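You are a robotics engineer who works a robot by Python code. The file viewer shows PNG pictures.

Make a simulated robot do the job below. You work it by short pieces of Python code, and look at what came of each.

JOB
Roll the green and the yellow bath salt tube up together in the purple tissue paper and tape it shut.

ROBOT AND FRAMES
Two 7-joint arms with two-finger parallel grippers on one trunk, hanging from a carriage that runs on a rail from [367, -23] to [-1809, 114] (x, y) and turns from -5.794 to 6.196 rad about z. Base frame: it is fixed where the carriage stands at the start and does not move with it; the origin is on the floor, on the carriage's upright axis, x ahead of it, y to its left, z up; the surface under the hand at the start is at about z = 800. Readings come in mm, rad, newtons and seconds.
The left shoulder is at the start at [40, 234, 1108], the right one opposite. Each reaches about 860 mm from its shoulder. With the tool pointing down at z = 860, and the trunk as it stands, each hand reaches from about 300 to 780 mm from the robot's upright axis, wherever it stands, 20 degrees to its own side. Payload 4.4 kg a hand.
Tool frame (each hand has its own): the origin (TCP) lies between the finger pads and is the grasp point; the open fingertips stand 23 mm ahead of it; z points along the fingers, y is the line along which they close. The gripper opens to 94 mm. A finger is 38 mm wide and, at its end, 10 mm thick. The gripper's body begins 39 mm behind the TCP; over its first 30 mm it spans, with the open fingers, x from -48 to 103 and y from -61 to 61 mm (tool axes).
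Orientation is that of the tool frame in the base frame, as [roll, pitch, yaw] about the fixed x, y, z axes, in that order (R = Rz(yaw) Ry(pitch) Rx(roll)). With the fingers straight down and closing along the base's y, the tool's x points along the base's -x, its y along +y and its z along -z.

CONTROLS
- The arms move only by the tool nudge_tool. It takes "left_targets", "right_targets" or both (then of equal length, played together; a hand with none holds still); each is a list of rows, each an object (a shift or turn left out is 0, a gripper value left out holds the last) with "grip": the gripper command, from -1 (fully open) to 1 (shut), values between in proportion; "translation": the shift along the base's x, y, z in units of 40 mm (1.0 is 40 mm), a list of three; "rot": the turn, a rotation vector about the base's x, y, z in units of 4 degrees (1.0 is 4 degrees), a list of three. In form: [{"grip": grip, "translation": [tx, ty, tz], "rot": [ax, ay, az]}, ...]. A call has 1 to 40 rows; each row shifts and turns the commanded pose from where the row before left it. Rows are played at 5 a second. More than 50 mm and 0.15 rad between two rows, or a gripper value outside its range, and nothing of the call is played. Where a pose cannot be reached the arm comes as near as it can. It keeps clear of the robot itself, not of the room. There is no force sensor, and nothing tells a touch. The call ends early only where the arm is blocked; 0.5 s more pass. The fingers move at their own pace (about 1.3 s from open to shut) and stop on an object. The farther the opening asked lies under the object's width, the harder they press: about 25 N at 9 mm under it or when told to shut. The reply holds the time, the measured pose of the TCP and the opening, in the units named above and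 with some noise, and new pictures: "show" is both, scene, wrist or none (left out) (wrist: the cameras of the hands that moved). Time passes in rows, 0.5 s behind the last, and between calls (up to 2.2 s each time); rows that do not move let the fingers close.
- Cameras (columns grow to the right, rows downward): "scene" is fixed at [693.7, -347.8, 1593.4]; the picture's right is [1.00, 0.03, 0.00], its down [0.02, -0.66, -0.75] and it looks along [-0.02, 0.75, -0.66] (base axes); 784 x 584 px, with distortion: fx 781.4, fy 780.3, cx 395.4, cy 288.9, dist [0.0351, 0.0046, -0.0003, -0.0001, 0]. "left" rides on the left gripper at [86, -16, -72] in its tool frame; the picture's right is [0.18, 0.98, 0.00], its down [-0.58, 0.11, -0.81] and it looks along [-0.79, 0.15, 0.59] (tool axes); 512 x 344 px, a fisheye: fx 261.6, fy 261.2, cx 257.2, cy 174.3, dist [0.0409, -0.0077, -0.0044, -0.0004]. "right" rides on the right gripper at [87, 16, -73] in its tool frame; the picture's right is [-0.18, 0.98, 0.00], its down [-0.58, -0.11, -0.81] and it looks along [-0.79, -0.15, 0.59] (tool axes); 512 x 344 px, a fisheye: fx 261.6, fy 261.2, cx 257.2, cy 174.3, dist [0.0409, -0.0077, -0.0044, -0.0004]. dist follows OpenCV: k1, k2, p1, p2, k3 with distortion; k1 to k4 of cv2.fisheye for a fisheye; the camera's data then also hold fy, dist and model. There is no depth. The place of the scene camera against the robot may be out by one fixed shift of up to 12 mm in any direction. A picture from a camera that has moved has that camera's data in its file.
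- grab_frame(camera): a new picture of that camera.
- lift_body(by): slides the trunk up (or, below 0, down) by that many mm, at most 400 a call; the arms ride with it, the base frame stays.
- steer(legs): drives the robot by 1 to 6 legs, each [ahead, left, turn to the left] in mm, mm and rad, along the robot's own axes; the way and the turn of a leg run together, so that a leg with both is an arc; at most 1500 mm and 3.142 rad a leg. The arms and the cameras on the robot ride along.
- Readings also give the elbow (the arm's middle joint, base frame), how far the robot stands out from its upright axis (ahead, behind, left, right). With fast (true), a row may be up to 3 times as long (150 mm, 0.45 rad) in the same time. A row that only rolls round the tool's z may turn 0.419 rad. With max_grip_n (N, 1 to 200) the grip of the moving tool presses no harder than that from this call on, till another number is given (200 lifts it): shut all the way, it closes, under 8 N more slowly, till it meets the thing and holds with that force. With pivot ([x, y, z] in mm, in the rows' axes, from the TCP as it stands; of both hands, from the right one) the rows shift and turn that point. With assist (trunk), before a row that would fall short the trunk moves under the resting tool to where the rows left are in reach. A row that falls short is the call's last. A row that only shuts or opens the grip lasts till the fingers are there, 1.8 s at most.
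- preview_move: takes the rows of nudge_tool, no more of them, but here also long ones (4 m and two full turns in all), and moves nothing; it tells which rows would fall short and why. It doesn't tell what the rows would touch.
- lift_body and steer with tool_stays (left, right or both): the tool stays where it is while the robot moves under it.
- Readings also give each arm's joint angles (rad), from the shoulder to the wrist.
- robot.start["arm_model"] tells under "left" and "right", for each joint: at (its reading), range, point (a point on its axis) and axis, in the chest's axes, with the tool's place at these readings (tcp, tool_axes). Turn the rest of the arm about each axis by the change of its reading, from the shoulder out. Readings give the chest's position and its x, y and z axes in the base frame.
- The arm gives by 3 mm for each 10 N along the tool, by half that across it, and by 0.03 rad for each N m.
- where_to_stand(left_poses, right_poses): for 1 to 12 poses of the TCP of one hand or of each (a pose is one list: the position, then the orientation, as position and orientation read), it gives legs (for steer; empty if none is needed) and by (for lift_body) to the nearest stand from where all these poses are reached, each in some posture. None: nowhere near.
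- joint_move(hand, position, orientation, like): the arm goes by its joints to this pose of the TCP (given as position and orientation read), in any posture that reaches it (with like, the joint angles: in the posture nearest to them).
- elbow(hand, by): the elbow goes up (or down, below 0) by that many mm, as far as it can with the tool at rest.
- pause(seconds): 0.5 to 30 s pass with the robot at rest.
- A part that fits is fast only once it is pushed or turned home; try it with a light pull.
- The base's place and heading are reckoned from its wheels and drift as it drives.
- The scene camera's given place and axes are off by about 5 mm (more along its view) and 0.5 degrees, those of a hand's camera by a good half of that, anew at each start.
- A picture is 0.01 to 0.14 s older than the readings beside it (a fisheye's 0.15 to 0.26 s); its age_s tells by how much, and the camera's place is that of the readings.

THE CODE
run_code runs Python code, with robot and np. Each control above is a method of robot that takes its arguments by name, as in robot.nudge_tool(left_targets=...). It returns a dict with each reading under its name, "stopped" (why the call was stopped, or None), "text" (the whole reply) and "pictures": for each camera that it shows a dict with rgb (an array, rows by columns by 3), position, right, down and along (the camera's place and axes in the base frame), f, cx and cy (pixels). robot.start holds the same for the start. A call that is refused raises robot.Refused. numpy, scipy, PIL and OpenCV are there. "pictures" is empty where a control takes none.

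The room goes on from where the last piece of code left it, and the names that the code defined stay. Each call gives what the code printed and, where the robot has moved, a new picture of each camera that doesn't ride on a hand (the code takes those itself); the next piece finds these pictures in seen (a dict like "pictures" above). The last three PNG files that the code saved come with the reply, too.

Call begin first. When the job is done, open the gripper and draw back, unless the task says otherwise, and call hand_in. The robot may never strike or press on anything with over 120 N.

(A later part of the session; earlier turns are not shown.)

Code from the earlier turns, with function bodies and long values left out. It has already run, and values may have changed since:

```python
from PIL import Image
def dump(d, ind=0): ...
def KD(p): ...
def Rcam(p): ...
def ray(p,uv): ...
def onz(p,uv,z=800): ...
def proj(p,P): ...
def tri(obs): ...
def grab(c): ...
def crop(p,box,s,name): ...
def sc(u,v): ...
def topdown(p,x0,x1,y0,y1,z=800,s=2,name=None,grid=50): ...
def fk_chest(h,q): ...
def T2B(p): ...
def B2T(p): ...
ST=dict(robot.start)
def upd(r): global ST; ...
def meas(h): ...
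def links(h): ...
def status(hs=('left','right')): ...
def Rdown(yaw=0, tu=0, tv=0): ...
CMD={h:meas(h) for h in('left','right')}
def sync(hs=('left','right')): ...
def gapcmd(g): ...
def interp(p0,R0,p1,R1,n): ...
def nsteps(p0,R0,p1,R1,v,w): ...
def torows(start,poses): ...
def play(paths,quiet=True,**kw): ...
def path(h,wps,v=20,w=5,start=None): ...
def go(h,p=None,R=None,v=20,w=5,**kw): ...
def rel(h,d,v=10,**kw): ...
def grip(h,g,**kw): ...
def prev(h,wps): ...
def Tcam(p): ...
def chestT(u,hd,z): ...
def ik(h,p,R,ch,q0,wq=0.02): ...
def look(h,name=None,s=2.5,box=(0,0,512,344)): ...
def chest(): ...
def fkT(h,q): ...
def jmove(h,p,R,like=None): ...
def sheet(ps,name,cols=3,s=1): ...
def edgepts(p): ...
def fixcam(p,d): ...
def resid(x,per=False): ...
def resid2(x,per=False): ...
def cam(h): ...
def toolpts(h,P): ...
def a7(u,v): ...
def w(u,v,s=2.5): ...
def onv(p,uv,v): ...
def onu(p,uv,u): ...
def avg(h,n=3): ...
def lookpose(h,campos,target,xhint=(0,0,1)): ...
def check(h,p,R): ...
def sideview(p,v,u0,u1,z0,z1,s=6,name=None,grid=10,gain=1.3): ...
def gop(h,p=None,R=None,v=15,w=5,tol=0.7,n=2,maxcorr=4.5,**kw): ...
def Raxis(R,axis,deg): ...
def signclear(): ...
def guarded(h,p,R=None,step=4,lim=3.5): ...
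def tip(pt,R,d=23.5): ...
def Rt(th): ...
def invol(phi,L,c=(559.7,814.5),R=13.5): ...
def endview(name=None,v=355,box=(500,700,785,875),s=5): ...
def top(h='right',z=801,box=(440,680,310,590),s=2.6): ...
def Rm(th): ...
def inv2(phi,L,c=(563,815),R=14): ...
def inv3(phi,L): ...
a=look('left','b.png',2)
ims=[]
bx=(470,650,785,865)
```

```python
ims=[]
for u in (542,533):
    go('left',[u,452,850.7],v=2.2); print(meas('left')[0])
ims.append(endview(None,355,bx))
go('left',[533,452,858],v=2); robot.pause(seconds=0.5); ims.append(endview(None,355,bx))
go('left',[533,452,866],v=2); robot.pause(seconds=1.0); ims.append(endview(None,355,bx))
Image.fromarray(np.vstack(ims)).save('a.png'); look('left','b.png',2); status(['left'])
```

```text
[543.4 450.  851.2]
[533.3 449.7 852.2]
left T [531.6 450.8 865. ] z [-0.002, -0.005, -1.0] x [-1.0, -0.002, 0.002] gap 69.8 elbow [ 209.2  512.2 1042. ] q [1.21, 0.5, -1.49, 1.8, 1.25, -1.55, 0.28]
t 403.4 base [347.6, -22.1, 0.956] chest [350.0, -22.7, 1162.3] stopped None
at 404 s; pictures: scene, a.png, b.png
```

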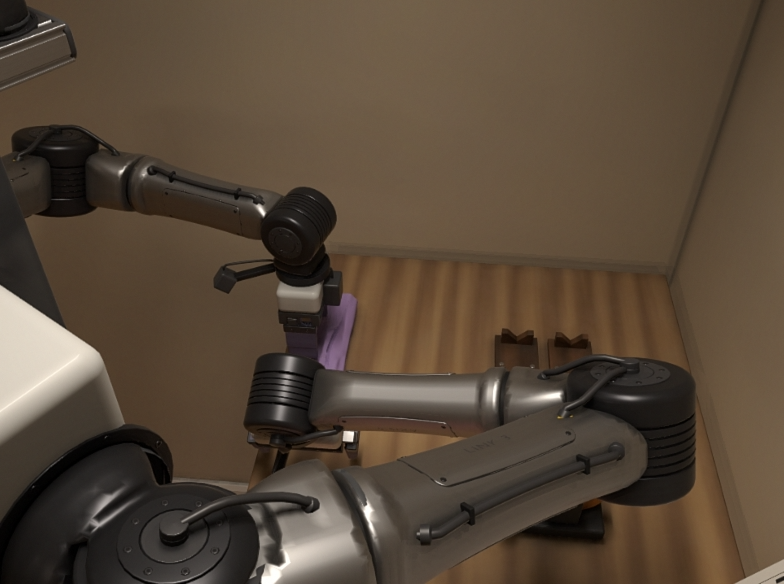

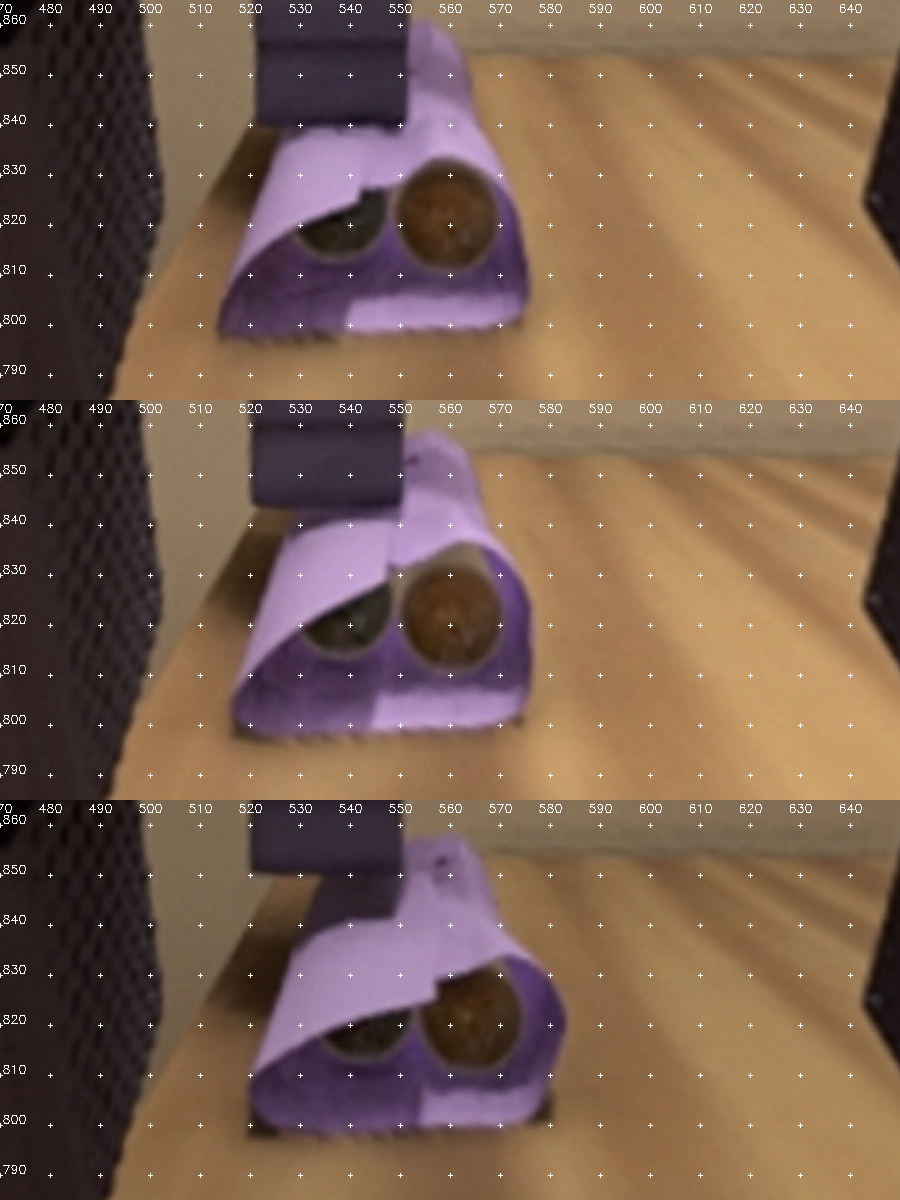

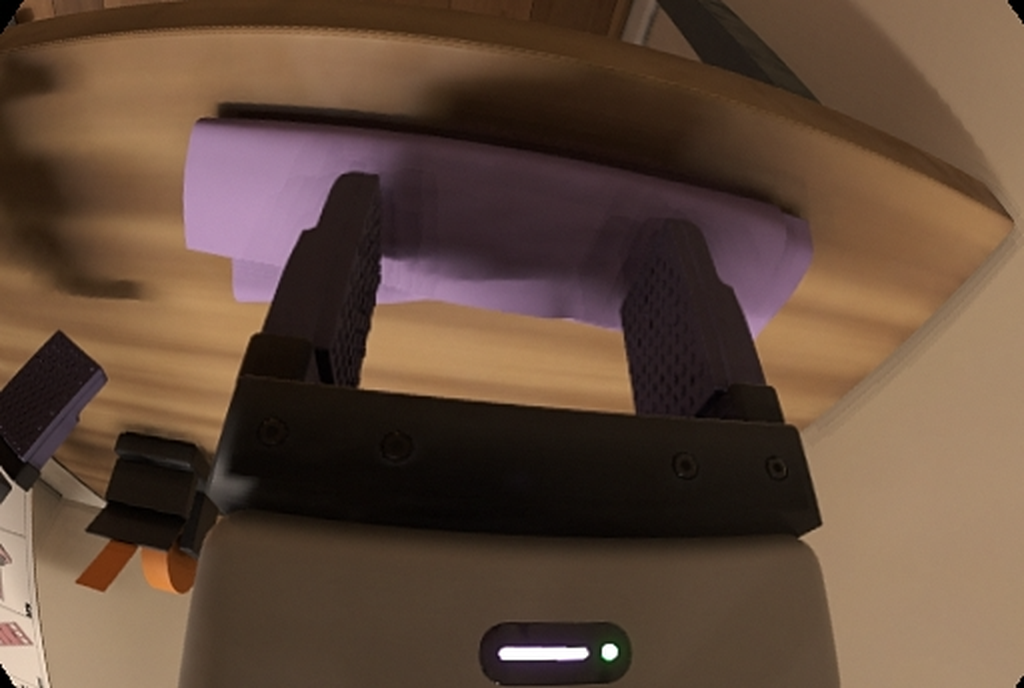

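```python
go('left',[545,470,900],Rdown(-20),v=10,w=5)
go('left',[550,520,915],Rdown(-90,0,0),v=12,w=6); grip('left',94); robot.pause(seconds=2); a=look('left','b.png',2)
topdown(a,480,660,320,590,z=829,s=3.5,grid=20,name='c.png'); status(['left'])
d=look('right')
Image.fromarray(np.vstack([sideview(d,350,470,650,785,865,5),sideview(d,388,470,650,785,865,5)])).save('a.png')
```

```text
left T [548.  517.9 912.1] z [-0.007, -0.004, -1.0] x [0.002, 1.0, -0.004] gap 93.8 elbow [ 223.9  521.2 1095. ] q [1.38, 0.49, -1.54, 1.62, 1.4, -1.53, -1.46]
t 409.3 base [347.6, -22.1, 0.956] chest [350.4, -21.8, 1158.5] stopped None
at 411 s; pictures: scene, b.png, c.png, a.png
```

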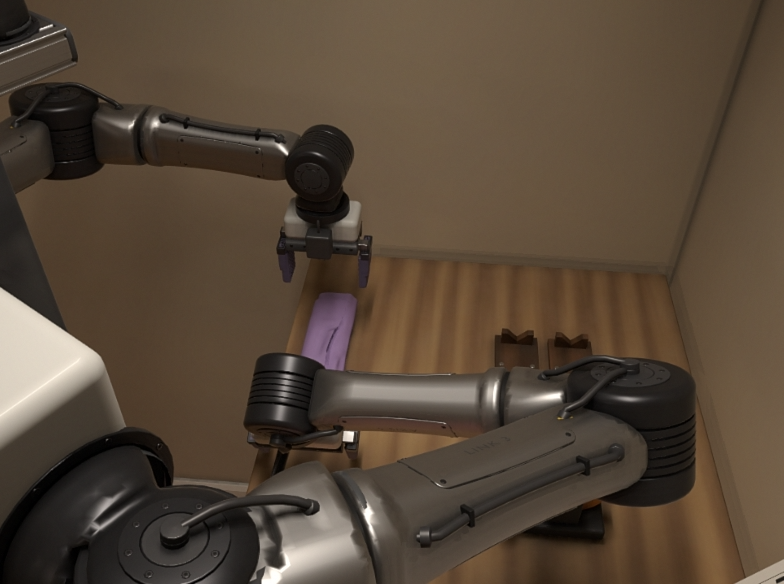

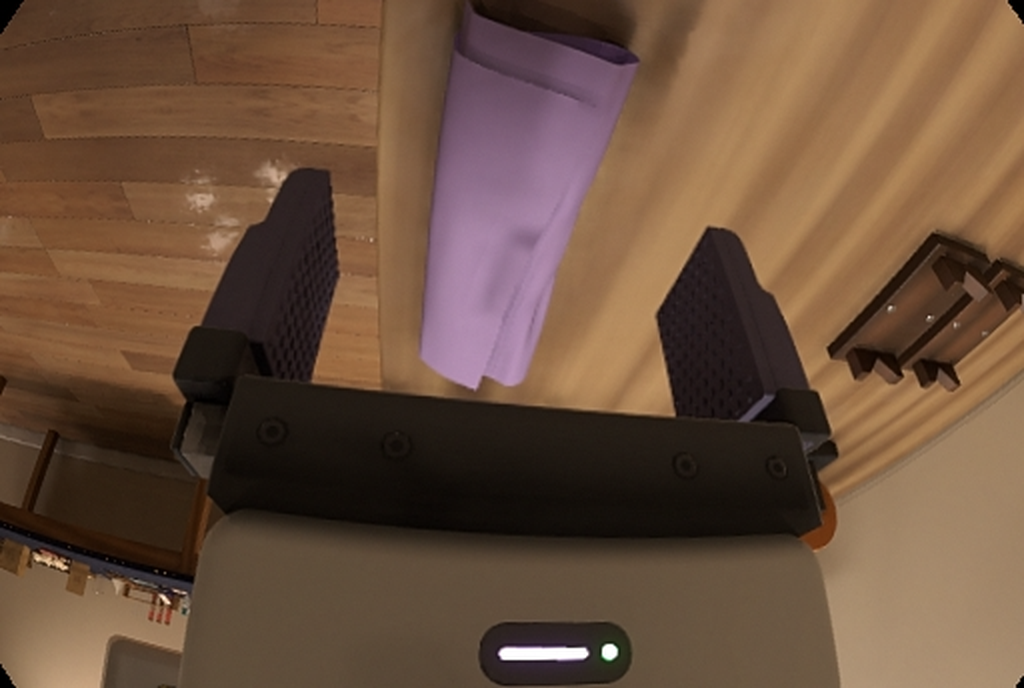

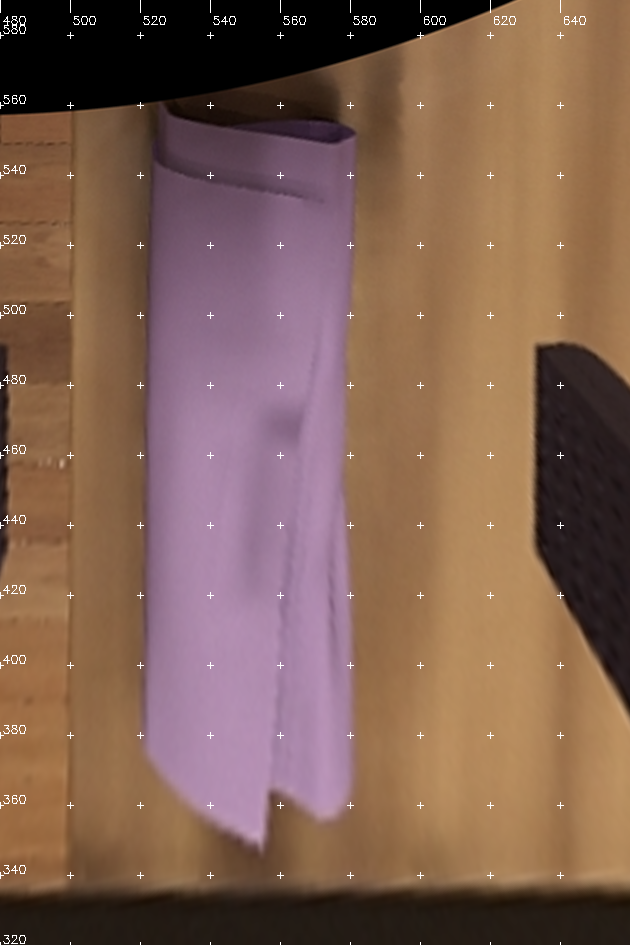

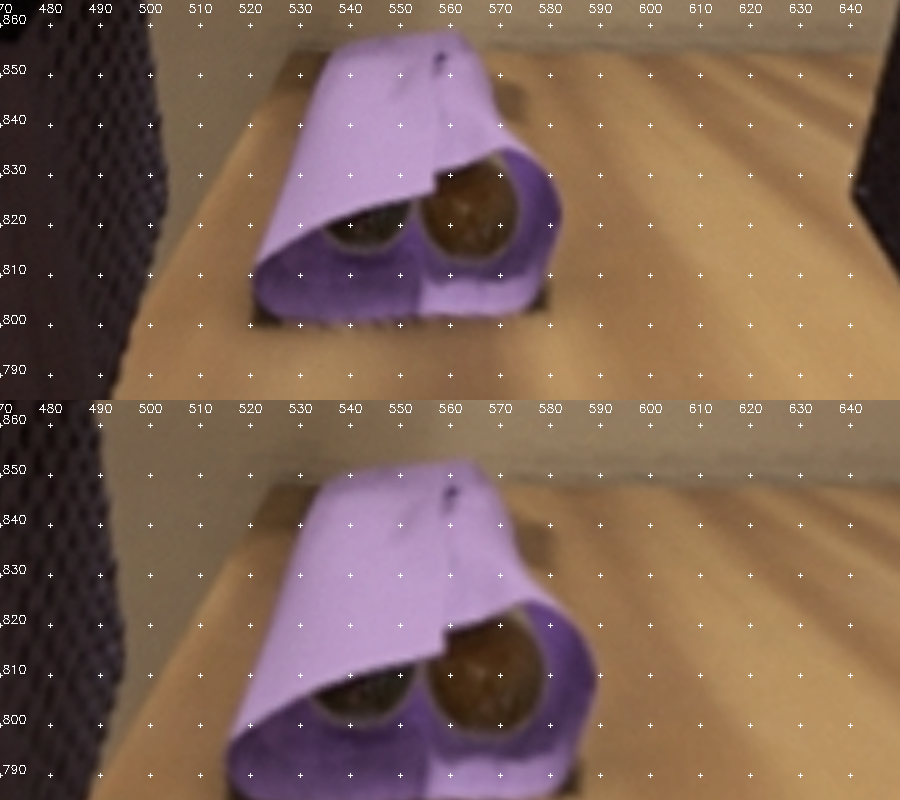

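```python
tdir=np.array([0.604,0,-0.797]); RTP=Rdown(90,0,-37.2)
ttip=np.array([753.3,230.5,922.])
pre=ttip-tdir*(23+30)
check('right',pre,RTP); check('right',[620,445,845],Rdown(-90,0,60)); check('right',[680,350,950],Rdown(0,0,0))
print(prev('right',[([600,250,950],Rdown(90,10,0)),([680,235,990],Rdown(90,0,-25)),(pre,RTP)]))
play({'right':path('right',[([600,250,950],Rdown(90,10,0)),([680,235,990],Rdown(90,0,-25)),(pre,RTP)],v=15,w=4)})
grip('right',36); gop('right'); robot.pause(seconds=0.5)
a=look('right','a.png',2.5); status(['right']); print(signclear())
sideview(a,218.6,700,830,840,980,6,'b.png');
```

```text
right p [721.3 230.5 964.2] z [0.6, 0.0, -0.8] x [-0.0, -1.0, -0.0] q [1.78, 0.58, -2.03, 2.36, -1.91, 1.82, -1.92] err 0.0 0.0 elbow [ 896.    94.5 1212. ] wrist [ 623.4  230.5 1093.3]
right p [620 445 845] z [-0.87, 0.0, -0.5] x [-0.0, 1.0, 0.0] q [1.59, 0.08, -2.52, 1.07, -2.81, -1.19, -2.95] err 17.4 49.2 elbow [ 777.5  226.  1139.4] wrist [760.  471.4 924. ]
right p [680 350 950] z [0.0, 0.0, -1.0] x [-1.0, 0.0, 0.0] q [1.5, 0.57, -1.62, 1.92, -1.65, 1.51, -0.76] err 0.0 0.0 elbow [ 894.2  103.8 1134.2] wrist [ 680.   349.9 1112. ]
every row is in reach
right T [723.7 231.  963.1] z [0.603, 0.001, -0.798] x [-0.002, -1.0, -0.003] gap 35.9 elbow [ 892.    97.4 1225.4] q [1.82, 0.56, -2.08, 2.35, -1.91, 1.77, -1.9]
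t 419.8 base [347.6, -22.1, 0.956] chest [350.7, -21.6, 1162.2] stopped None
219.9
at 420 s; pictures: scene, a.png, b.png
```

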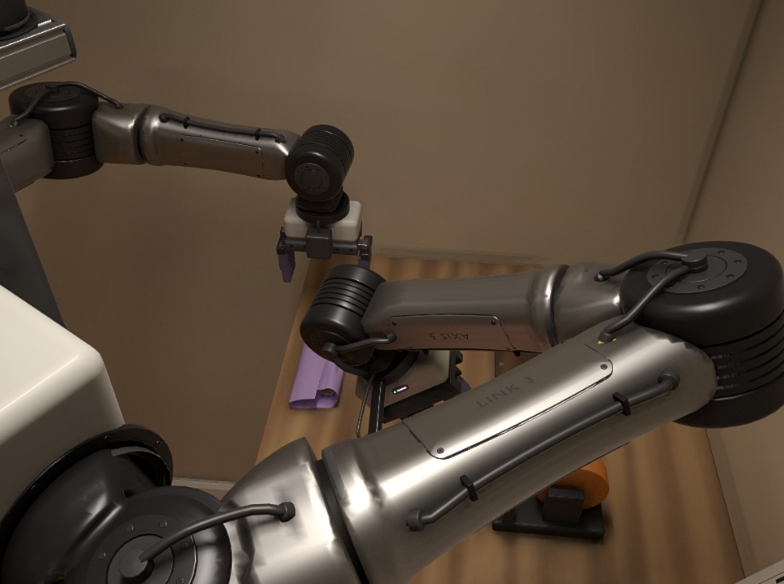

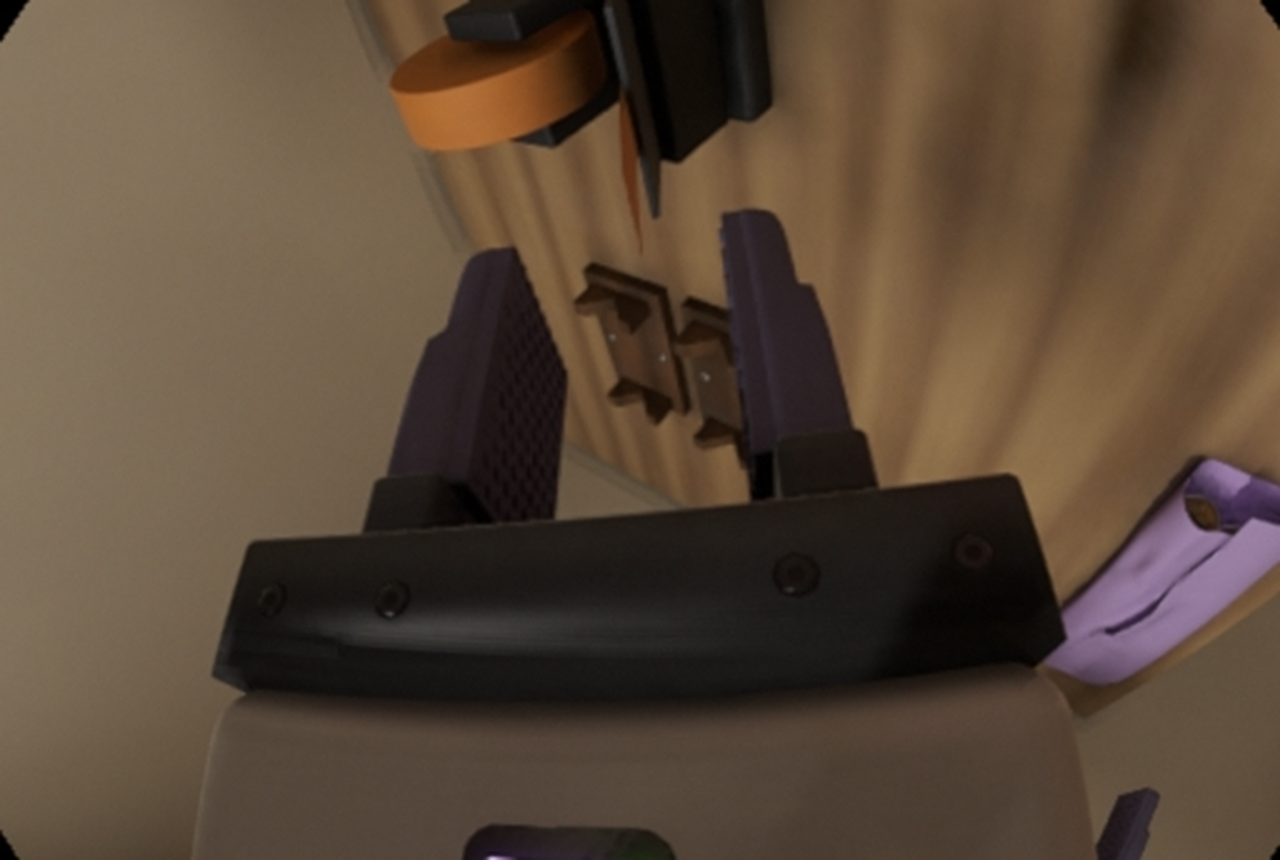

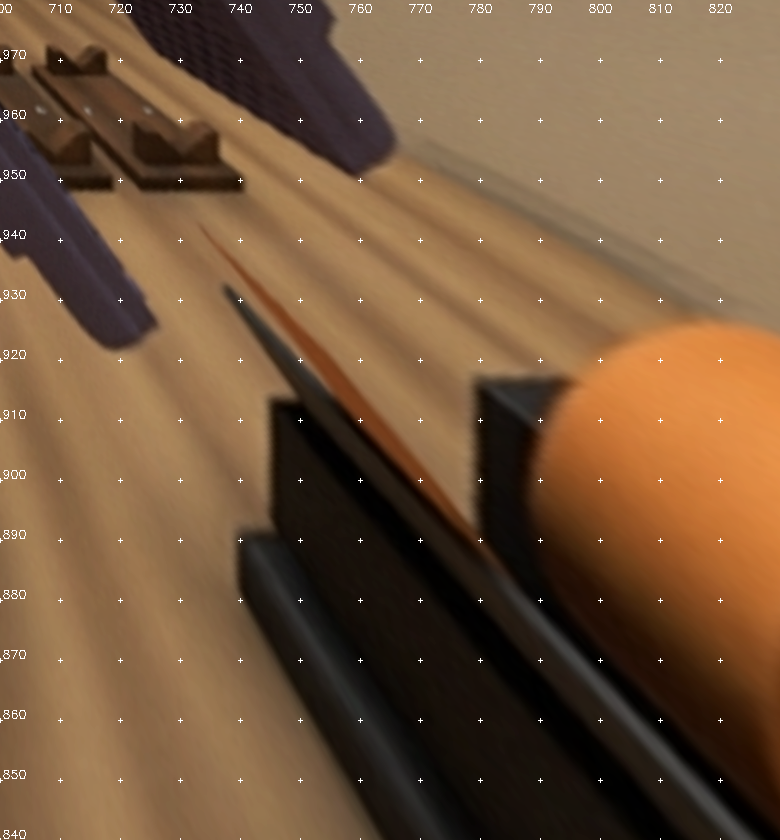

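```python
def follow(h,wps,show=True):
    q=np.array(ST[h+'_joint angles']); ch=chest(); st=CMD[h]
    for wp in wps:
        for p,R in path(h,[wp],30,8,start=st):
            q,e,er,pts=ik(h,p,R,ch,q,0.02)
        st=(np.array(wp[0],float),wp[1])
        print(np.array(wp[0]),np.round(q,2).tolist(),round(e,1),round(er,1),'elbow',pts[3],'wrist',pts[5])
wps=[([720,240,1000],RTP),([700,330,980],Rdown(45,0,-10)),([690,400,960],Rdown(-30)),([680,440,950],Rdown(-90,0,10)),([630,445,870],Rdown(-90,0,50)),([620,445,846],Rdown(-90,0,62))]
follow('right',wps); print(prev('right',wps))
```

```text
[ 720  240 1000] [1.88, 0.56, -2.02, 2.34, -1.81, 1.79, -1.95] 0.0 0.0 elbow [ 888.5   94.7 1251.1] wrist [ 622.1  240.  1129.1]
[700 330 980] [1.72, 0.57, -1.81, 2.01, -1.64, 1.51, -1.47] 0.0 0.0 elbow [ 895.4   99.7 1202.5] wrist [ 671.9  330.  1139.5]
[690 400 960] [1.62, 0.47, -1.75, 1.73, -1.55, 1.41, -0.34] 0.0 0.0 elbow [ 874.7  135.  1173.4] wrist [ 690.   399.9 1122. ]
[680 440 950] [1.56, 0.4, -1.71, 1.54, -1.42, 1.33, 0.56] 0.0 0.0 elbow [ 859.8  154.  1155.6] wrist [ 708.1  440.  1109.5]
[630 445 870] [1.18, 0.39, -1.46, 1.31, -1.04, 1.2, 0.14] 0.0 0.0 elbow [ 843.6  135.2 1028.5] wrist [754.1 445.  974.2]
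[620 445 846] [1.06, 0.35, -1.38, 1.19, -0.91, 1.24, -0.02] 0.0 0.0 elbow [824.7 131.2 990.5] wrist [763.  445.  922.1]
every row is in reach
at 420 s; pictures: scene
```

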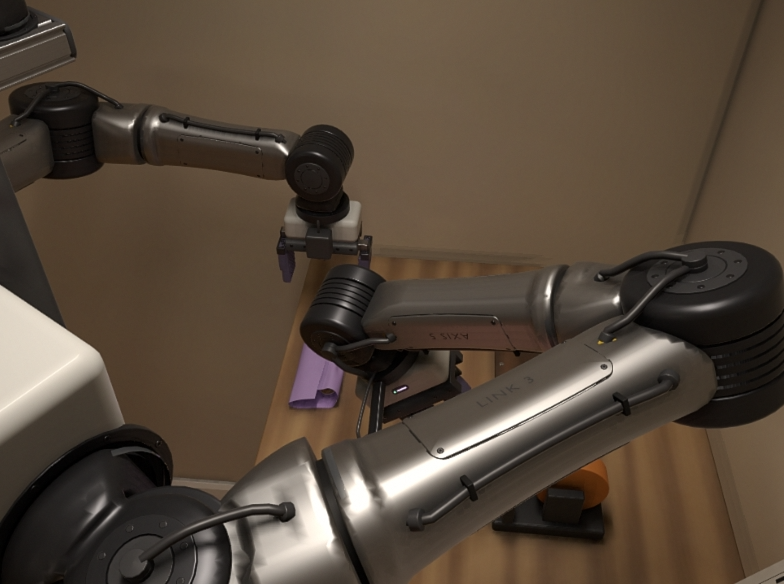

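```python
go('left',[500,470,940],Rdown(-30),v=15,w=6)
gt=ttip-tdir*10
print(gop('right',ttip-tdir*30,RTP,v=6)); a=look('right')
print(guarded('right',gt,step=5),meas('right')[0],gt); robot.pause(seconds=0.5); b=look('right')
sheet([a,b],'a.png',2,1.5); sideview(b,218.6,700,830,840,980,6,'b.png'); status(['right'])
```

```text
[736.2 232.  946.2]
True [747.7 230.4 930.8] [747.3 230.5 930. ]
right T [747.7 230.4 930.8] z [0.604, -0.002, -0.797] x [-0.001, -1.0, 0.001] gap 35.9 elbow [ 897.4   86.  1211. ] q [1.78, 0.6, -2.17, 2.3, -2.02, 1.71, -1.94]
t 428.0 base [347.6, -22.1, 0.956] chest [350.2, -21.9, 1162.0] stopped None
at 429 s; pictures: scene, a.png, b.png
```

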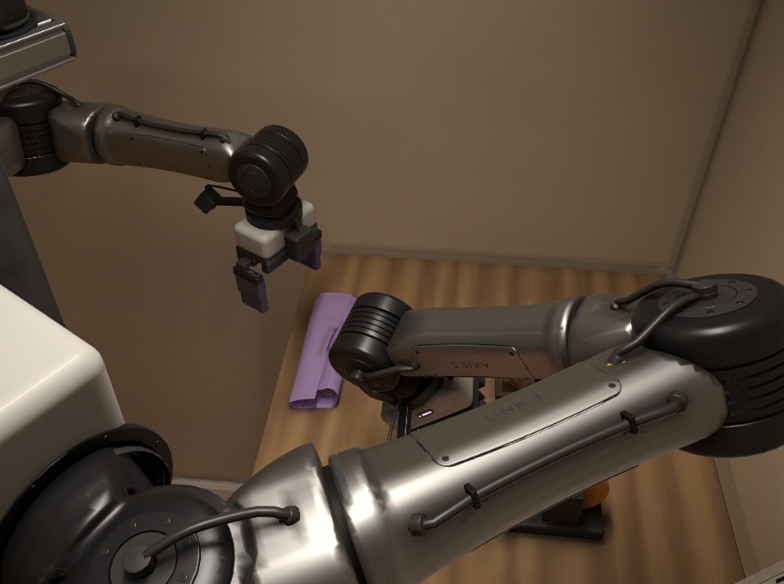

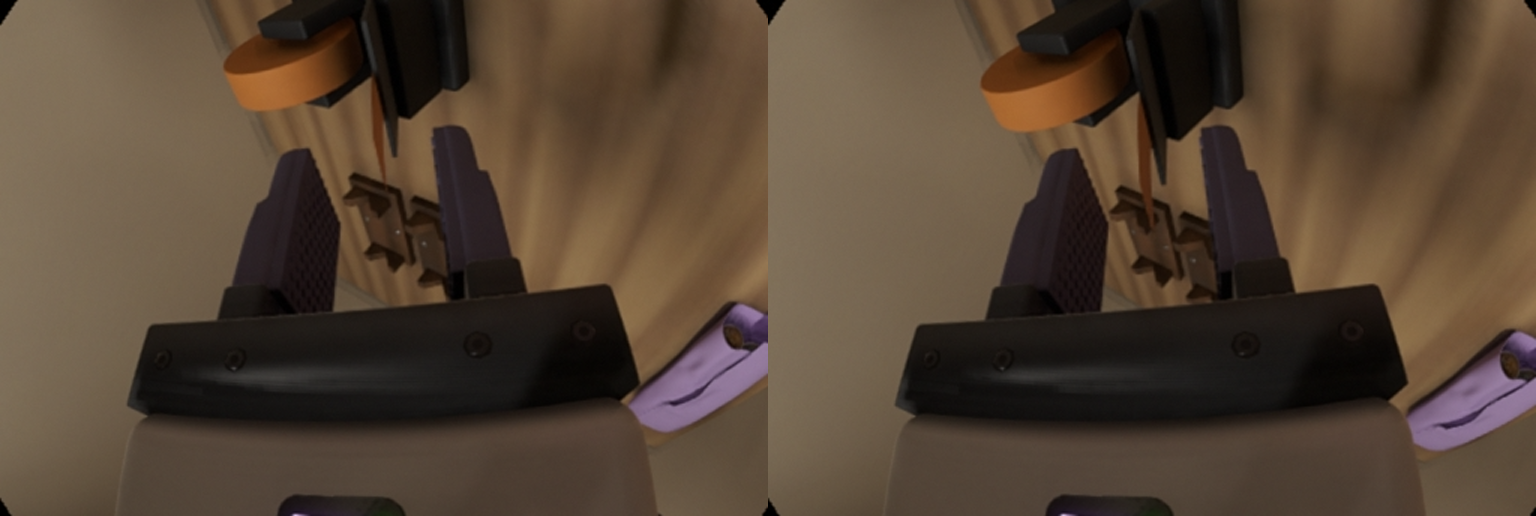

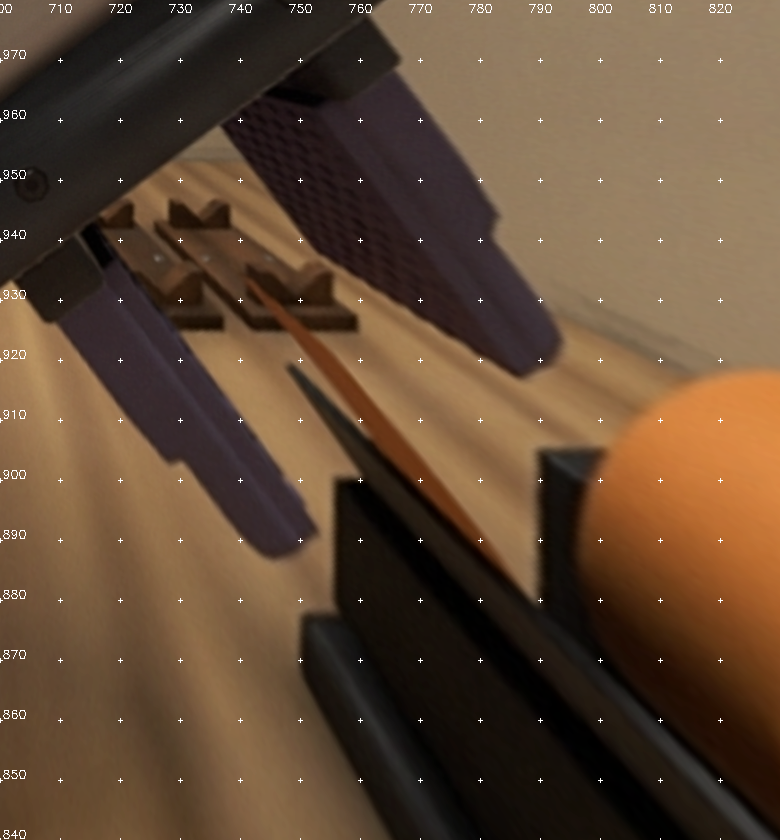

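```python
grip('right',8); grip('right',0,max_grip_n=15); print(ST['right_finger_gap']); robot.pause(seconds=0.5)
nrm=np.array([0.797,0,0.604])
ims=[look('right')]; svs=[]
p0=CMD['right'][0].copy()
for dn,dt in((4,-2),(9,-5),(15,-10)):
    go('right',p0+nrm*dn+tdir*dt,v=2); ims.append(look('right')); print(meas('right')[0]-CMD['right'][0],ST['right_finger_gap'])
sheet([i['rgb'][0:200,120:380] for i in ims],'a.png',2,3); status(['right'])
```

```text
1.9
[-0.3  1.  -1.8] 1.9
[ 2.  -0.5 -3. ] 1.9
[ 0.9  1.3 -1.9] 1.9
right T [754.1 231.8 945.1] z [0.602, -0.004, -0.798] x [-0.002, -1.0, 0.003] gap 1.9 elbow [ 903.8   76.9 1221.2] q [1.81, 0.62, -2.15, 2.31, -1.99, 1.71, -1.98]
t 435.2 base [347.6, -22.1, 0.956] chest [350.1, -21.9, 1162.0] stopped None
at 435 s; pictures: scene, a.png
```

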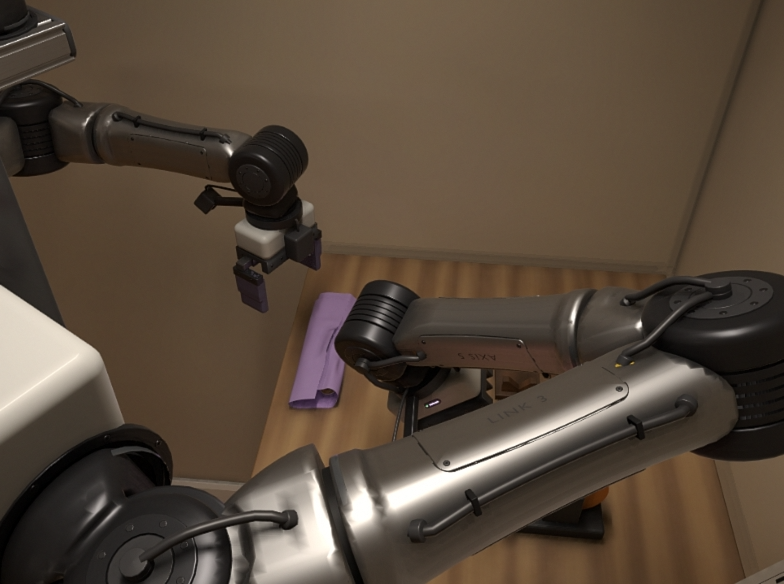

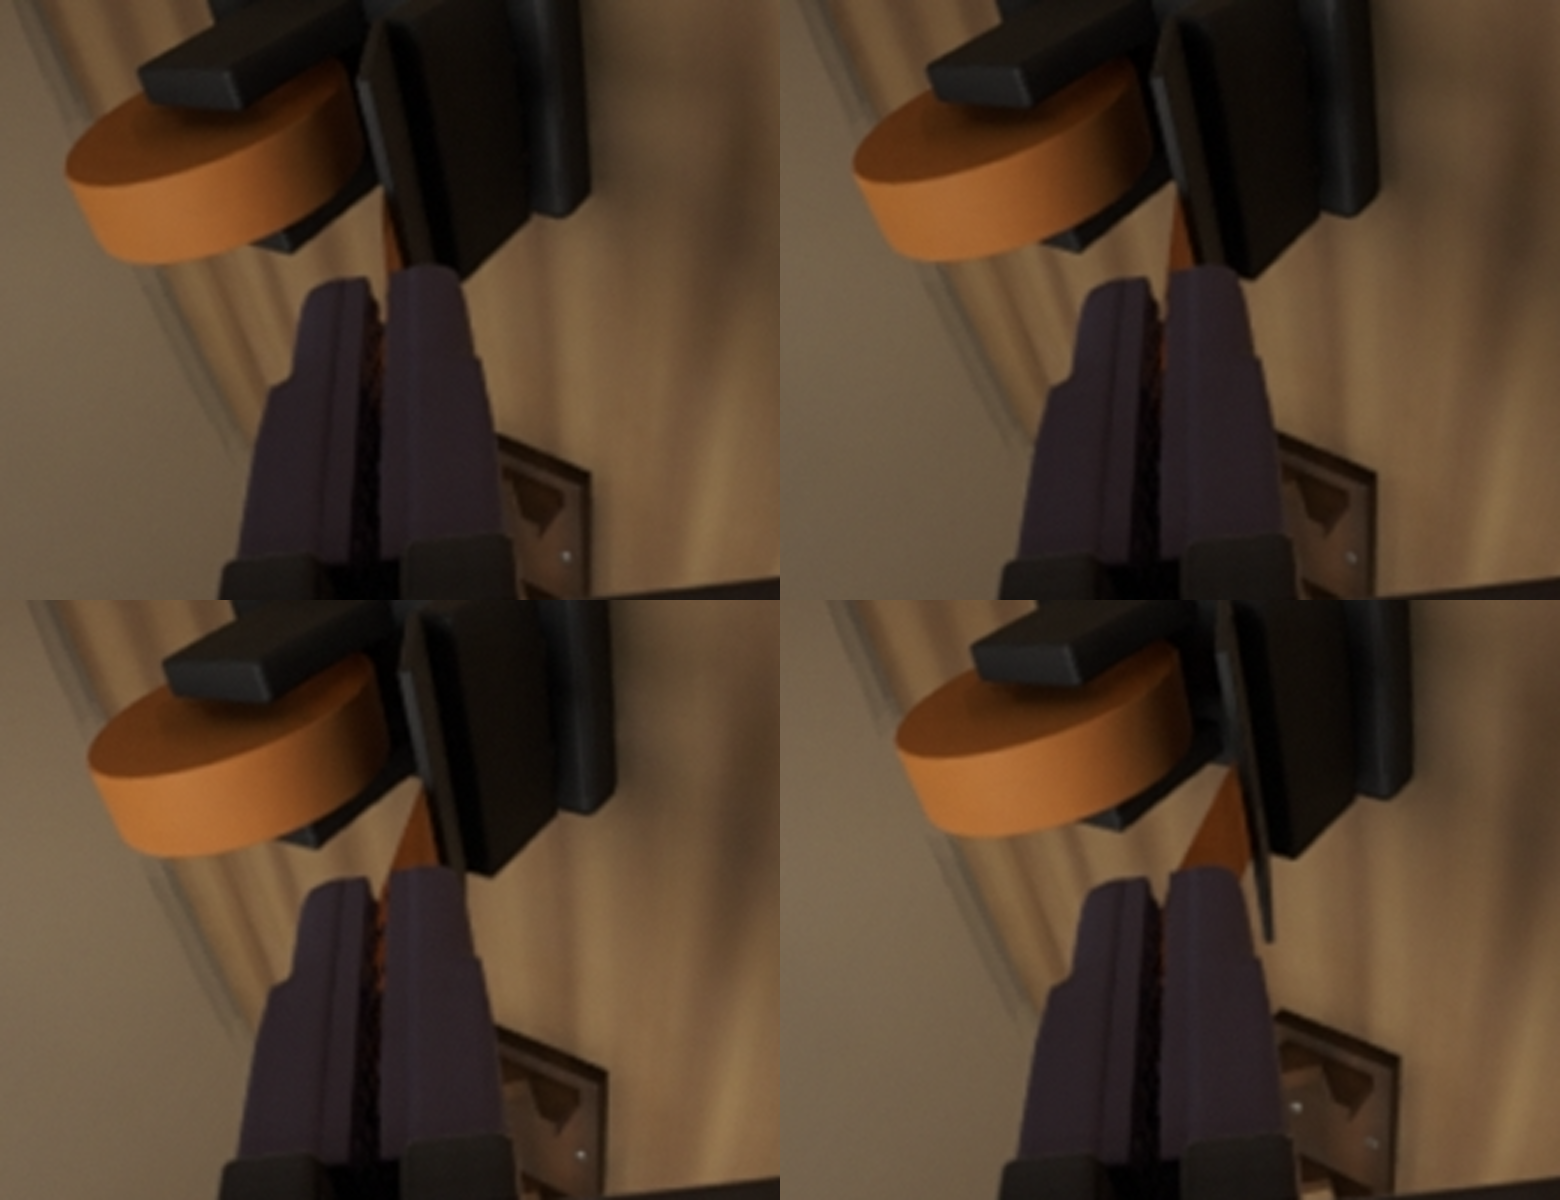

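```python
ims=[]
for dn,dt in((22,-15),(28,-23),(32,-35),(32,-55)):
    go('right',p0+nrm*dn+tdir*dt,v=2.5); ims.append(look('right')); print(meas('right')[0]-CMD['right'][0],ST['right_finger_gap'])
sheet([i['rgb'][0:200,120:380] for i in ims],'a.png',2,3); status(['right'])
sideview(ims[-1],218.6,700,830,860,1000,6,'b.png');
```

```text
[-1.   0.4  0.3] 1.9
[-1.1  0.7  1.1] 1.9
[0.5 0.4 0.4] 1.9
[ 0.4  1.1 -0.5] 1.9
right T [739.9 231.6 992.6] z [0.603, -0.002, -0.798] x [-0.001, -1.0, 0.002] gap 1.9 elbow [ 898.4   73.4 1252.1] q [1.9, 0.61, -2.07, 2.35, -1.86, 1.76, -1.98]
t 441.7 base [347.6, -22.1, 0.956] chest [350.1, -21.8, 1162.0] stopped None
at 442 s; pictures: scene, a.png, b.png
```

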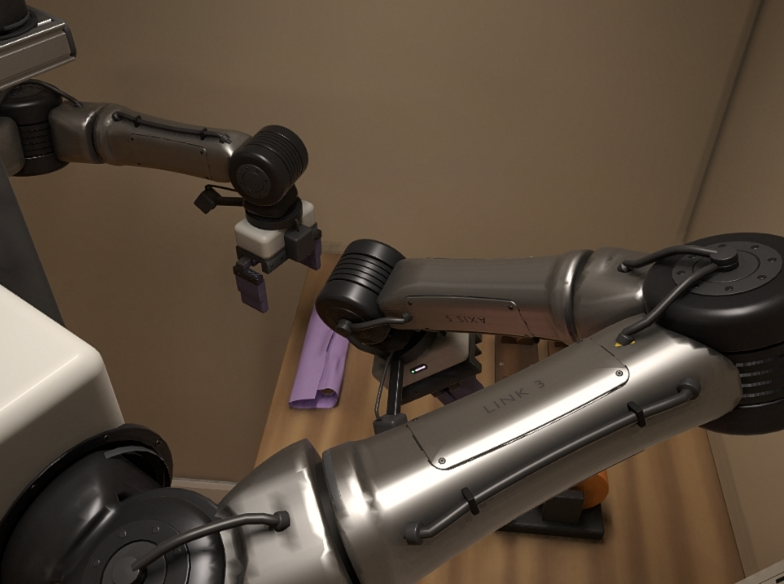

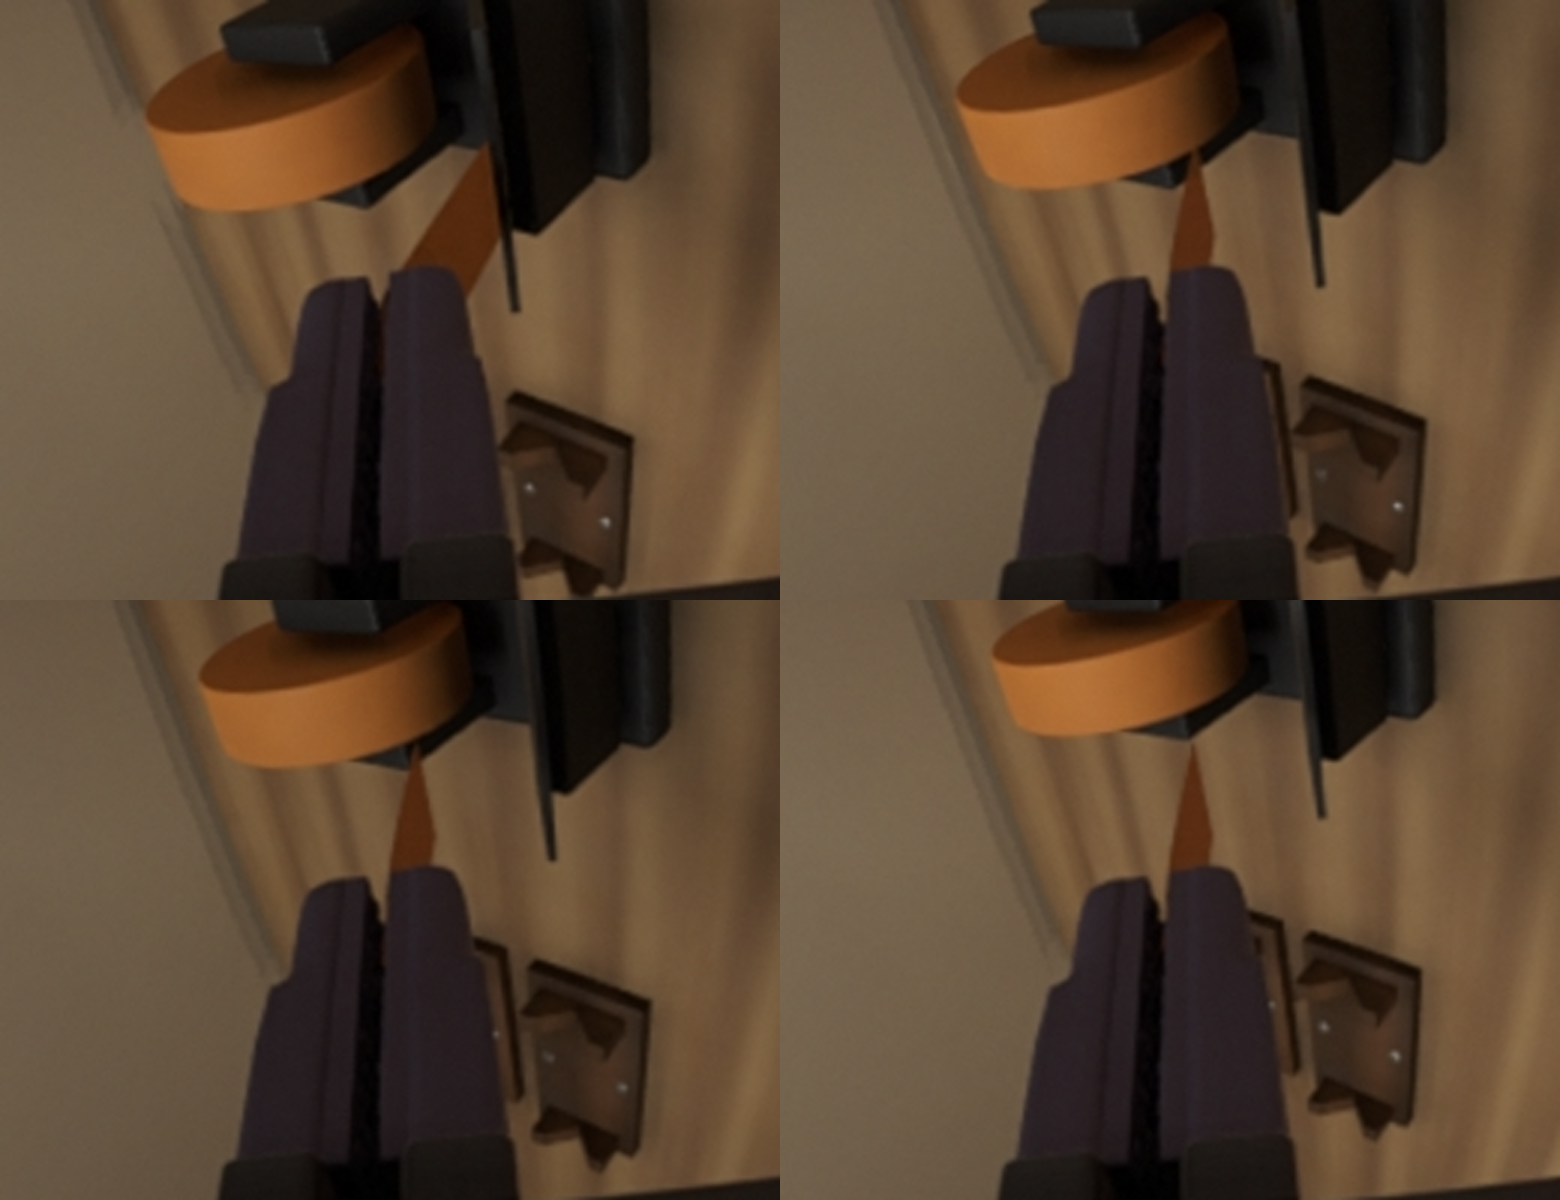

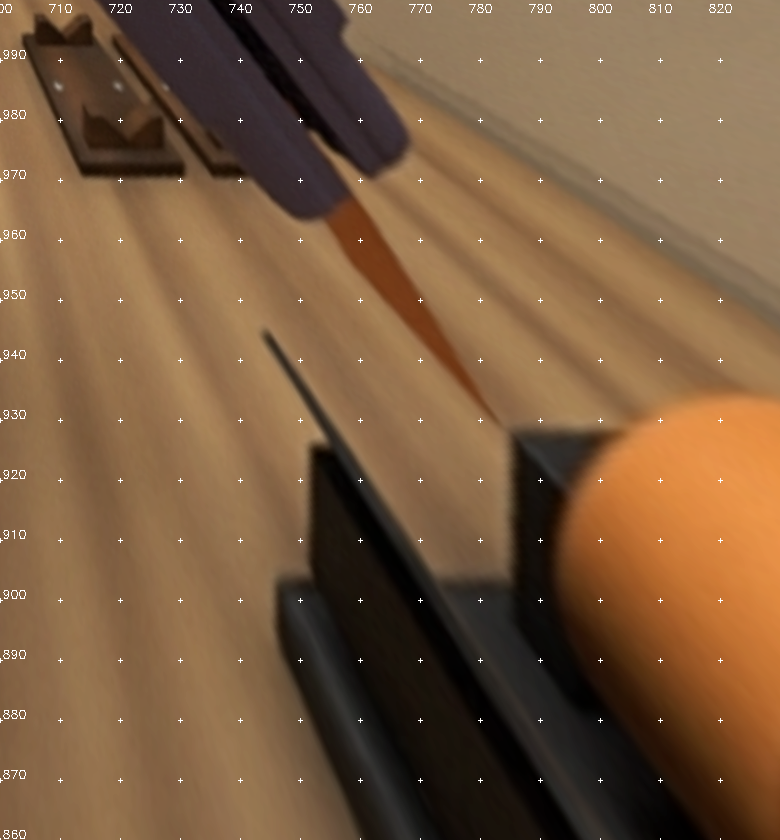

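```python
go('left',[480,440,930],Rdown(0),v=15,w=6); grip('left',0,max_grip_n=15)
def Rr(th): return Rdown(-90,0,th)
wps=[([720,260,1010],Rdown(85,0,-30)),([700,330,1000],Rdown(45,0,-10)),([700,400,980],Rdown(-30)),([700,440,970],Rr(10)),([660,440,925],Rr(50))]
play({'right':path('right',wps,v=15,w=5)}); status(['right'])
upd(robot.elbow(hand='right',by=70)); sync(['right']); status(['right'])
gop('right',tip([600,440,885],Rr(64)),Rr(64),v=10,w=4); robot.pause(seconds=0.5); status(['right'])
a=look('right'); b=look('left'); sheet([a,b],'a.png',2,1.5); sideview(a,452,500,640,790,910,6,'b.png');
```

```text
right T [659.5 441.4 925.4] z [-0.766, 0.005, -0.643] x [0.002, 1.0, 0.006] gap 1.9 elbow [ 866.6  126.4 1070.5] q [1.31, 0.46, -1.51, 1.36, -0.92, 1.23, 0.15]
t 457.8 base [347.6, -22.1, 0.956] chest [349.4, -21.4, 1158.0] stopped None
right T [660.4 441.7 927.2] z [-0.766, 0.003, -0.643] x [0.001, 1.0, 0.004] gap 1.9 elbow [ 865.6  142.1 1139.3] q [1.55, 0.44, -1.9, 1.36, -0.57, 1.07, -0.04]
t 459.5 base [347.6, -22.1, 0.956] chest [350.5, -21.6, 1155.7] stopped None
right T [621.4 438.9 896.1] z [-0.898, -0.0, -0.44] x [-0.002, 1.0, 0.004] gap 1.9 elbow [ 854.5  144.9 1076.6] q [1.37, 0.41, -1.79, 1.31, -0.46, 1.08, -0.16]
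t 463.4 base [347.6, -22.1, 0.956] chest [350.4, -21.8, 1155.7] stopped None
at 464 s; pictures: scene, a.png, b.png
```

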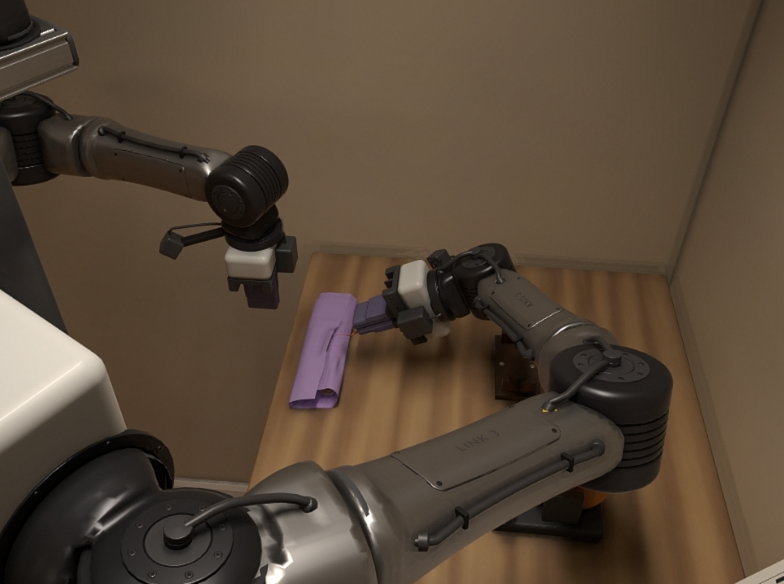

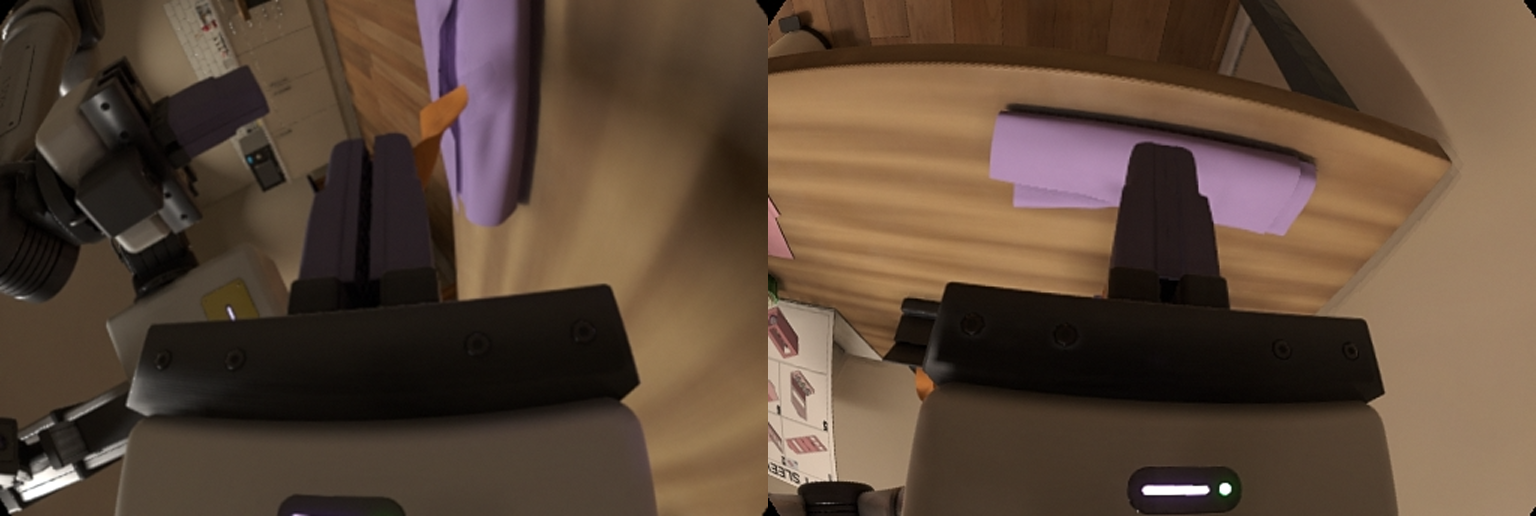

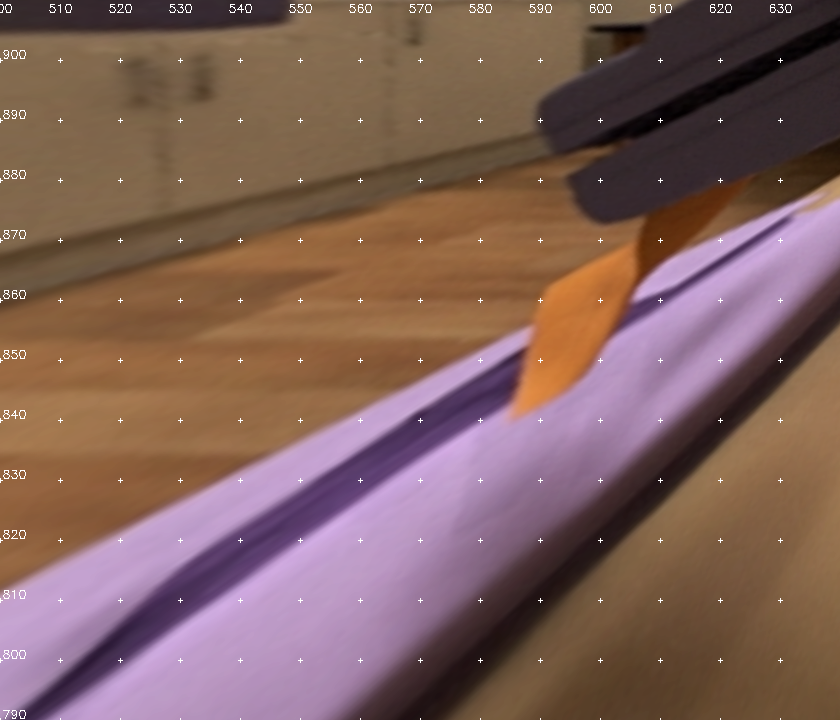

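```python
rel('right',[10,0,15],v=5)
grip('left',94)
pL,RL=np.array([560,320,880.]),Rdown(80,18,0)
check('left',pL,RL)
play({'left':path('left',[([490,350,930],Rdown(60)),([540,320,900],Rdown(80,18,0))],v=15,w=6)}); robot.pause(seconds=0.5)
a=look('right'); b=look('left'); sheet([a,b],'a.png',2,1.5)
Image.fromarray(np.hstack([sideview(a,452,540,660,800,920,6),sideview(b,428,540,660,800,920,6)])).save('b.png'); status()
crop(cam('scene'),(280,260,440,420),6,'c.png');
```

```text
left p [560. 320. 880.] z [0.0, 0.31, -0.95] x [-0.17, -0.94, -0.3] q [1.1, 0.22, -1.49, 2.04, 0.89, -1.96, 2.07] err 0.0 0.0 elbow [302.9 466.8 988.2] wrist [ 560.   269.8 1034. ]
left T [537.7 319.5 897.1] z [0.004, 0.31, -0.951] x [-0.175, -0.936, -0.306] gap 93.8 elbow [ 306.   496.7 1077. ] q [1.37, 0.26, -1.71, 2.13, 1.1, -1.76, 2.26]
right T [631.9 439.8 911. ] z [-0.897, 0.009, -0.441] x [0.008, 1.0, 0.004] gap 1.9 elbow [ 862.9  138.7 1088.9] q [1.39, 0.43, -1.78, 1.33, -0.45, 1.09, -0.14]
t 471.6 base [347.6, -22.1, 0.956] chest [350.6, -21.7, 1156.2] stopped None
at 472 s; pictures: scene, a.png, b.png, c.png
```

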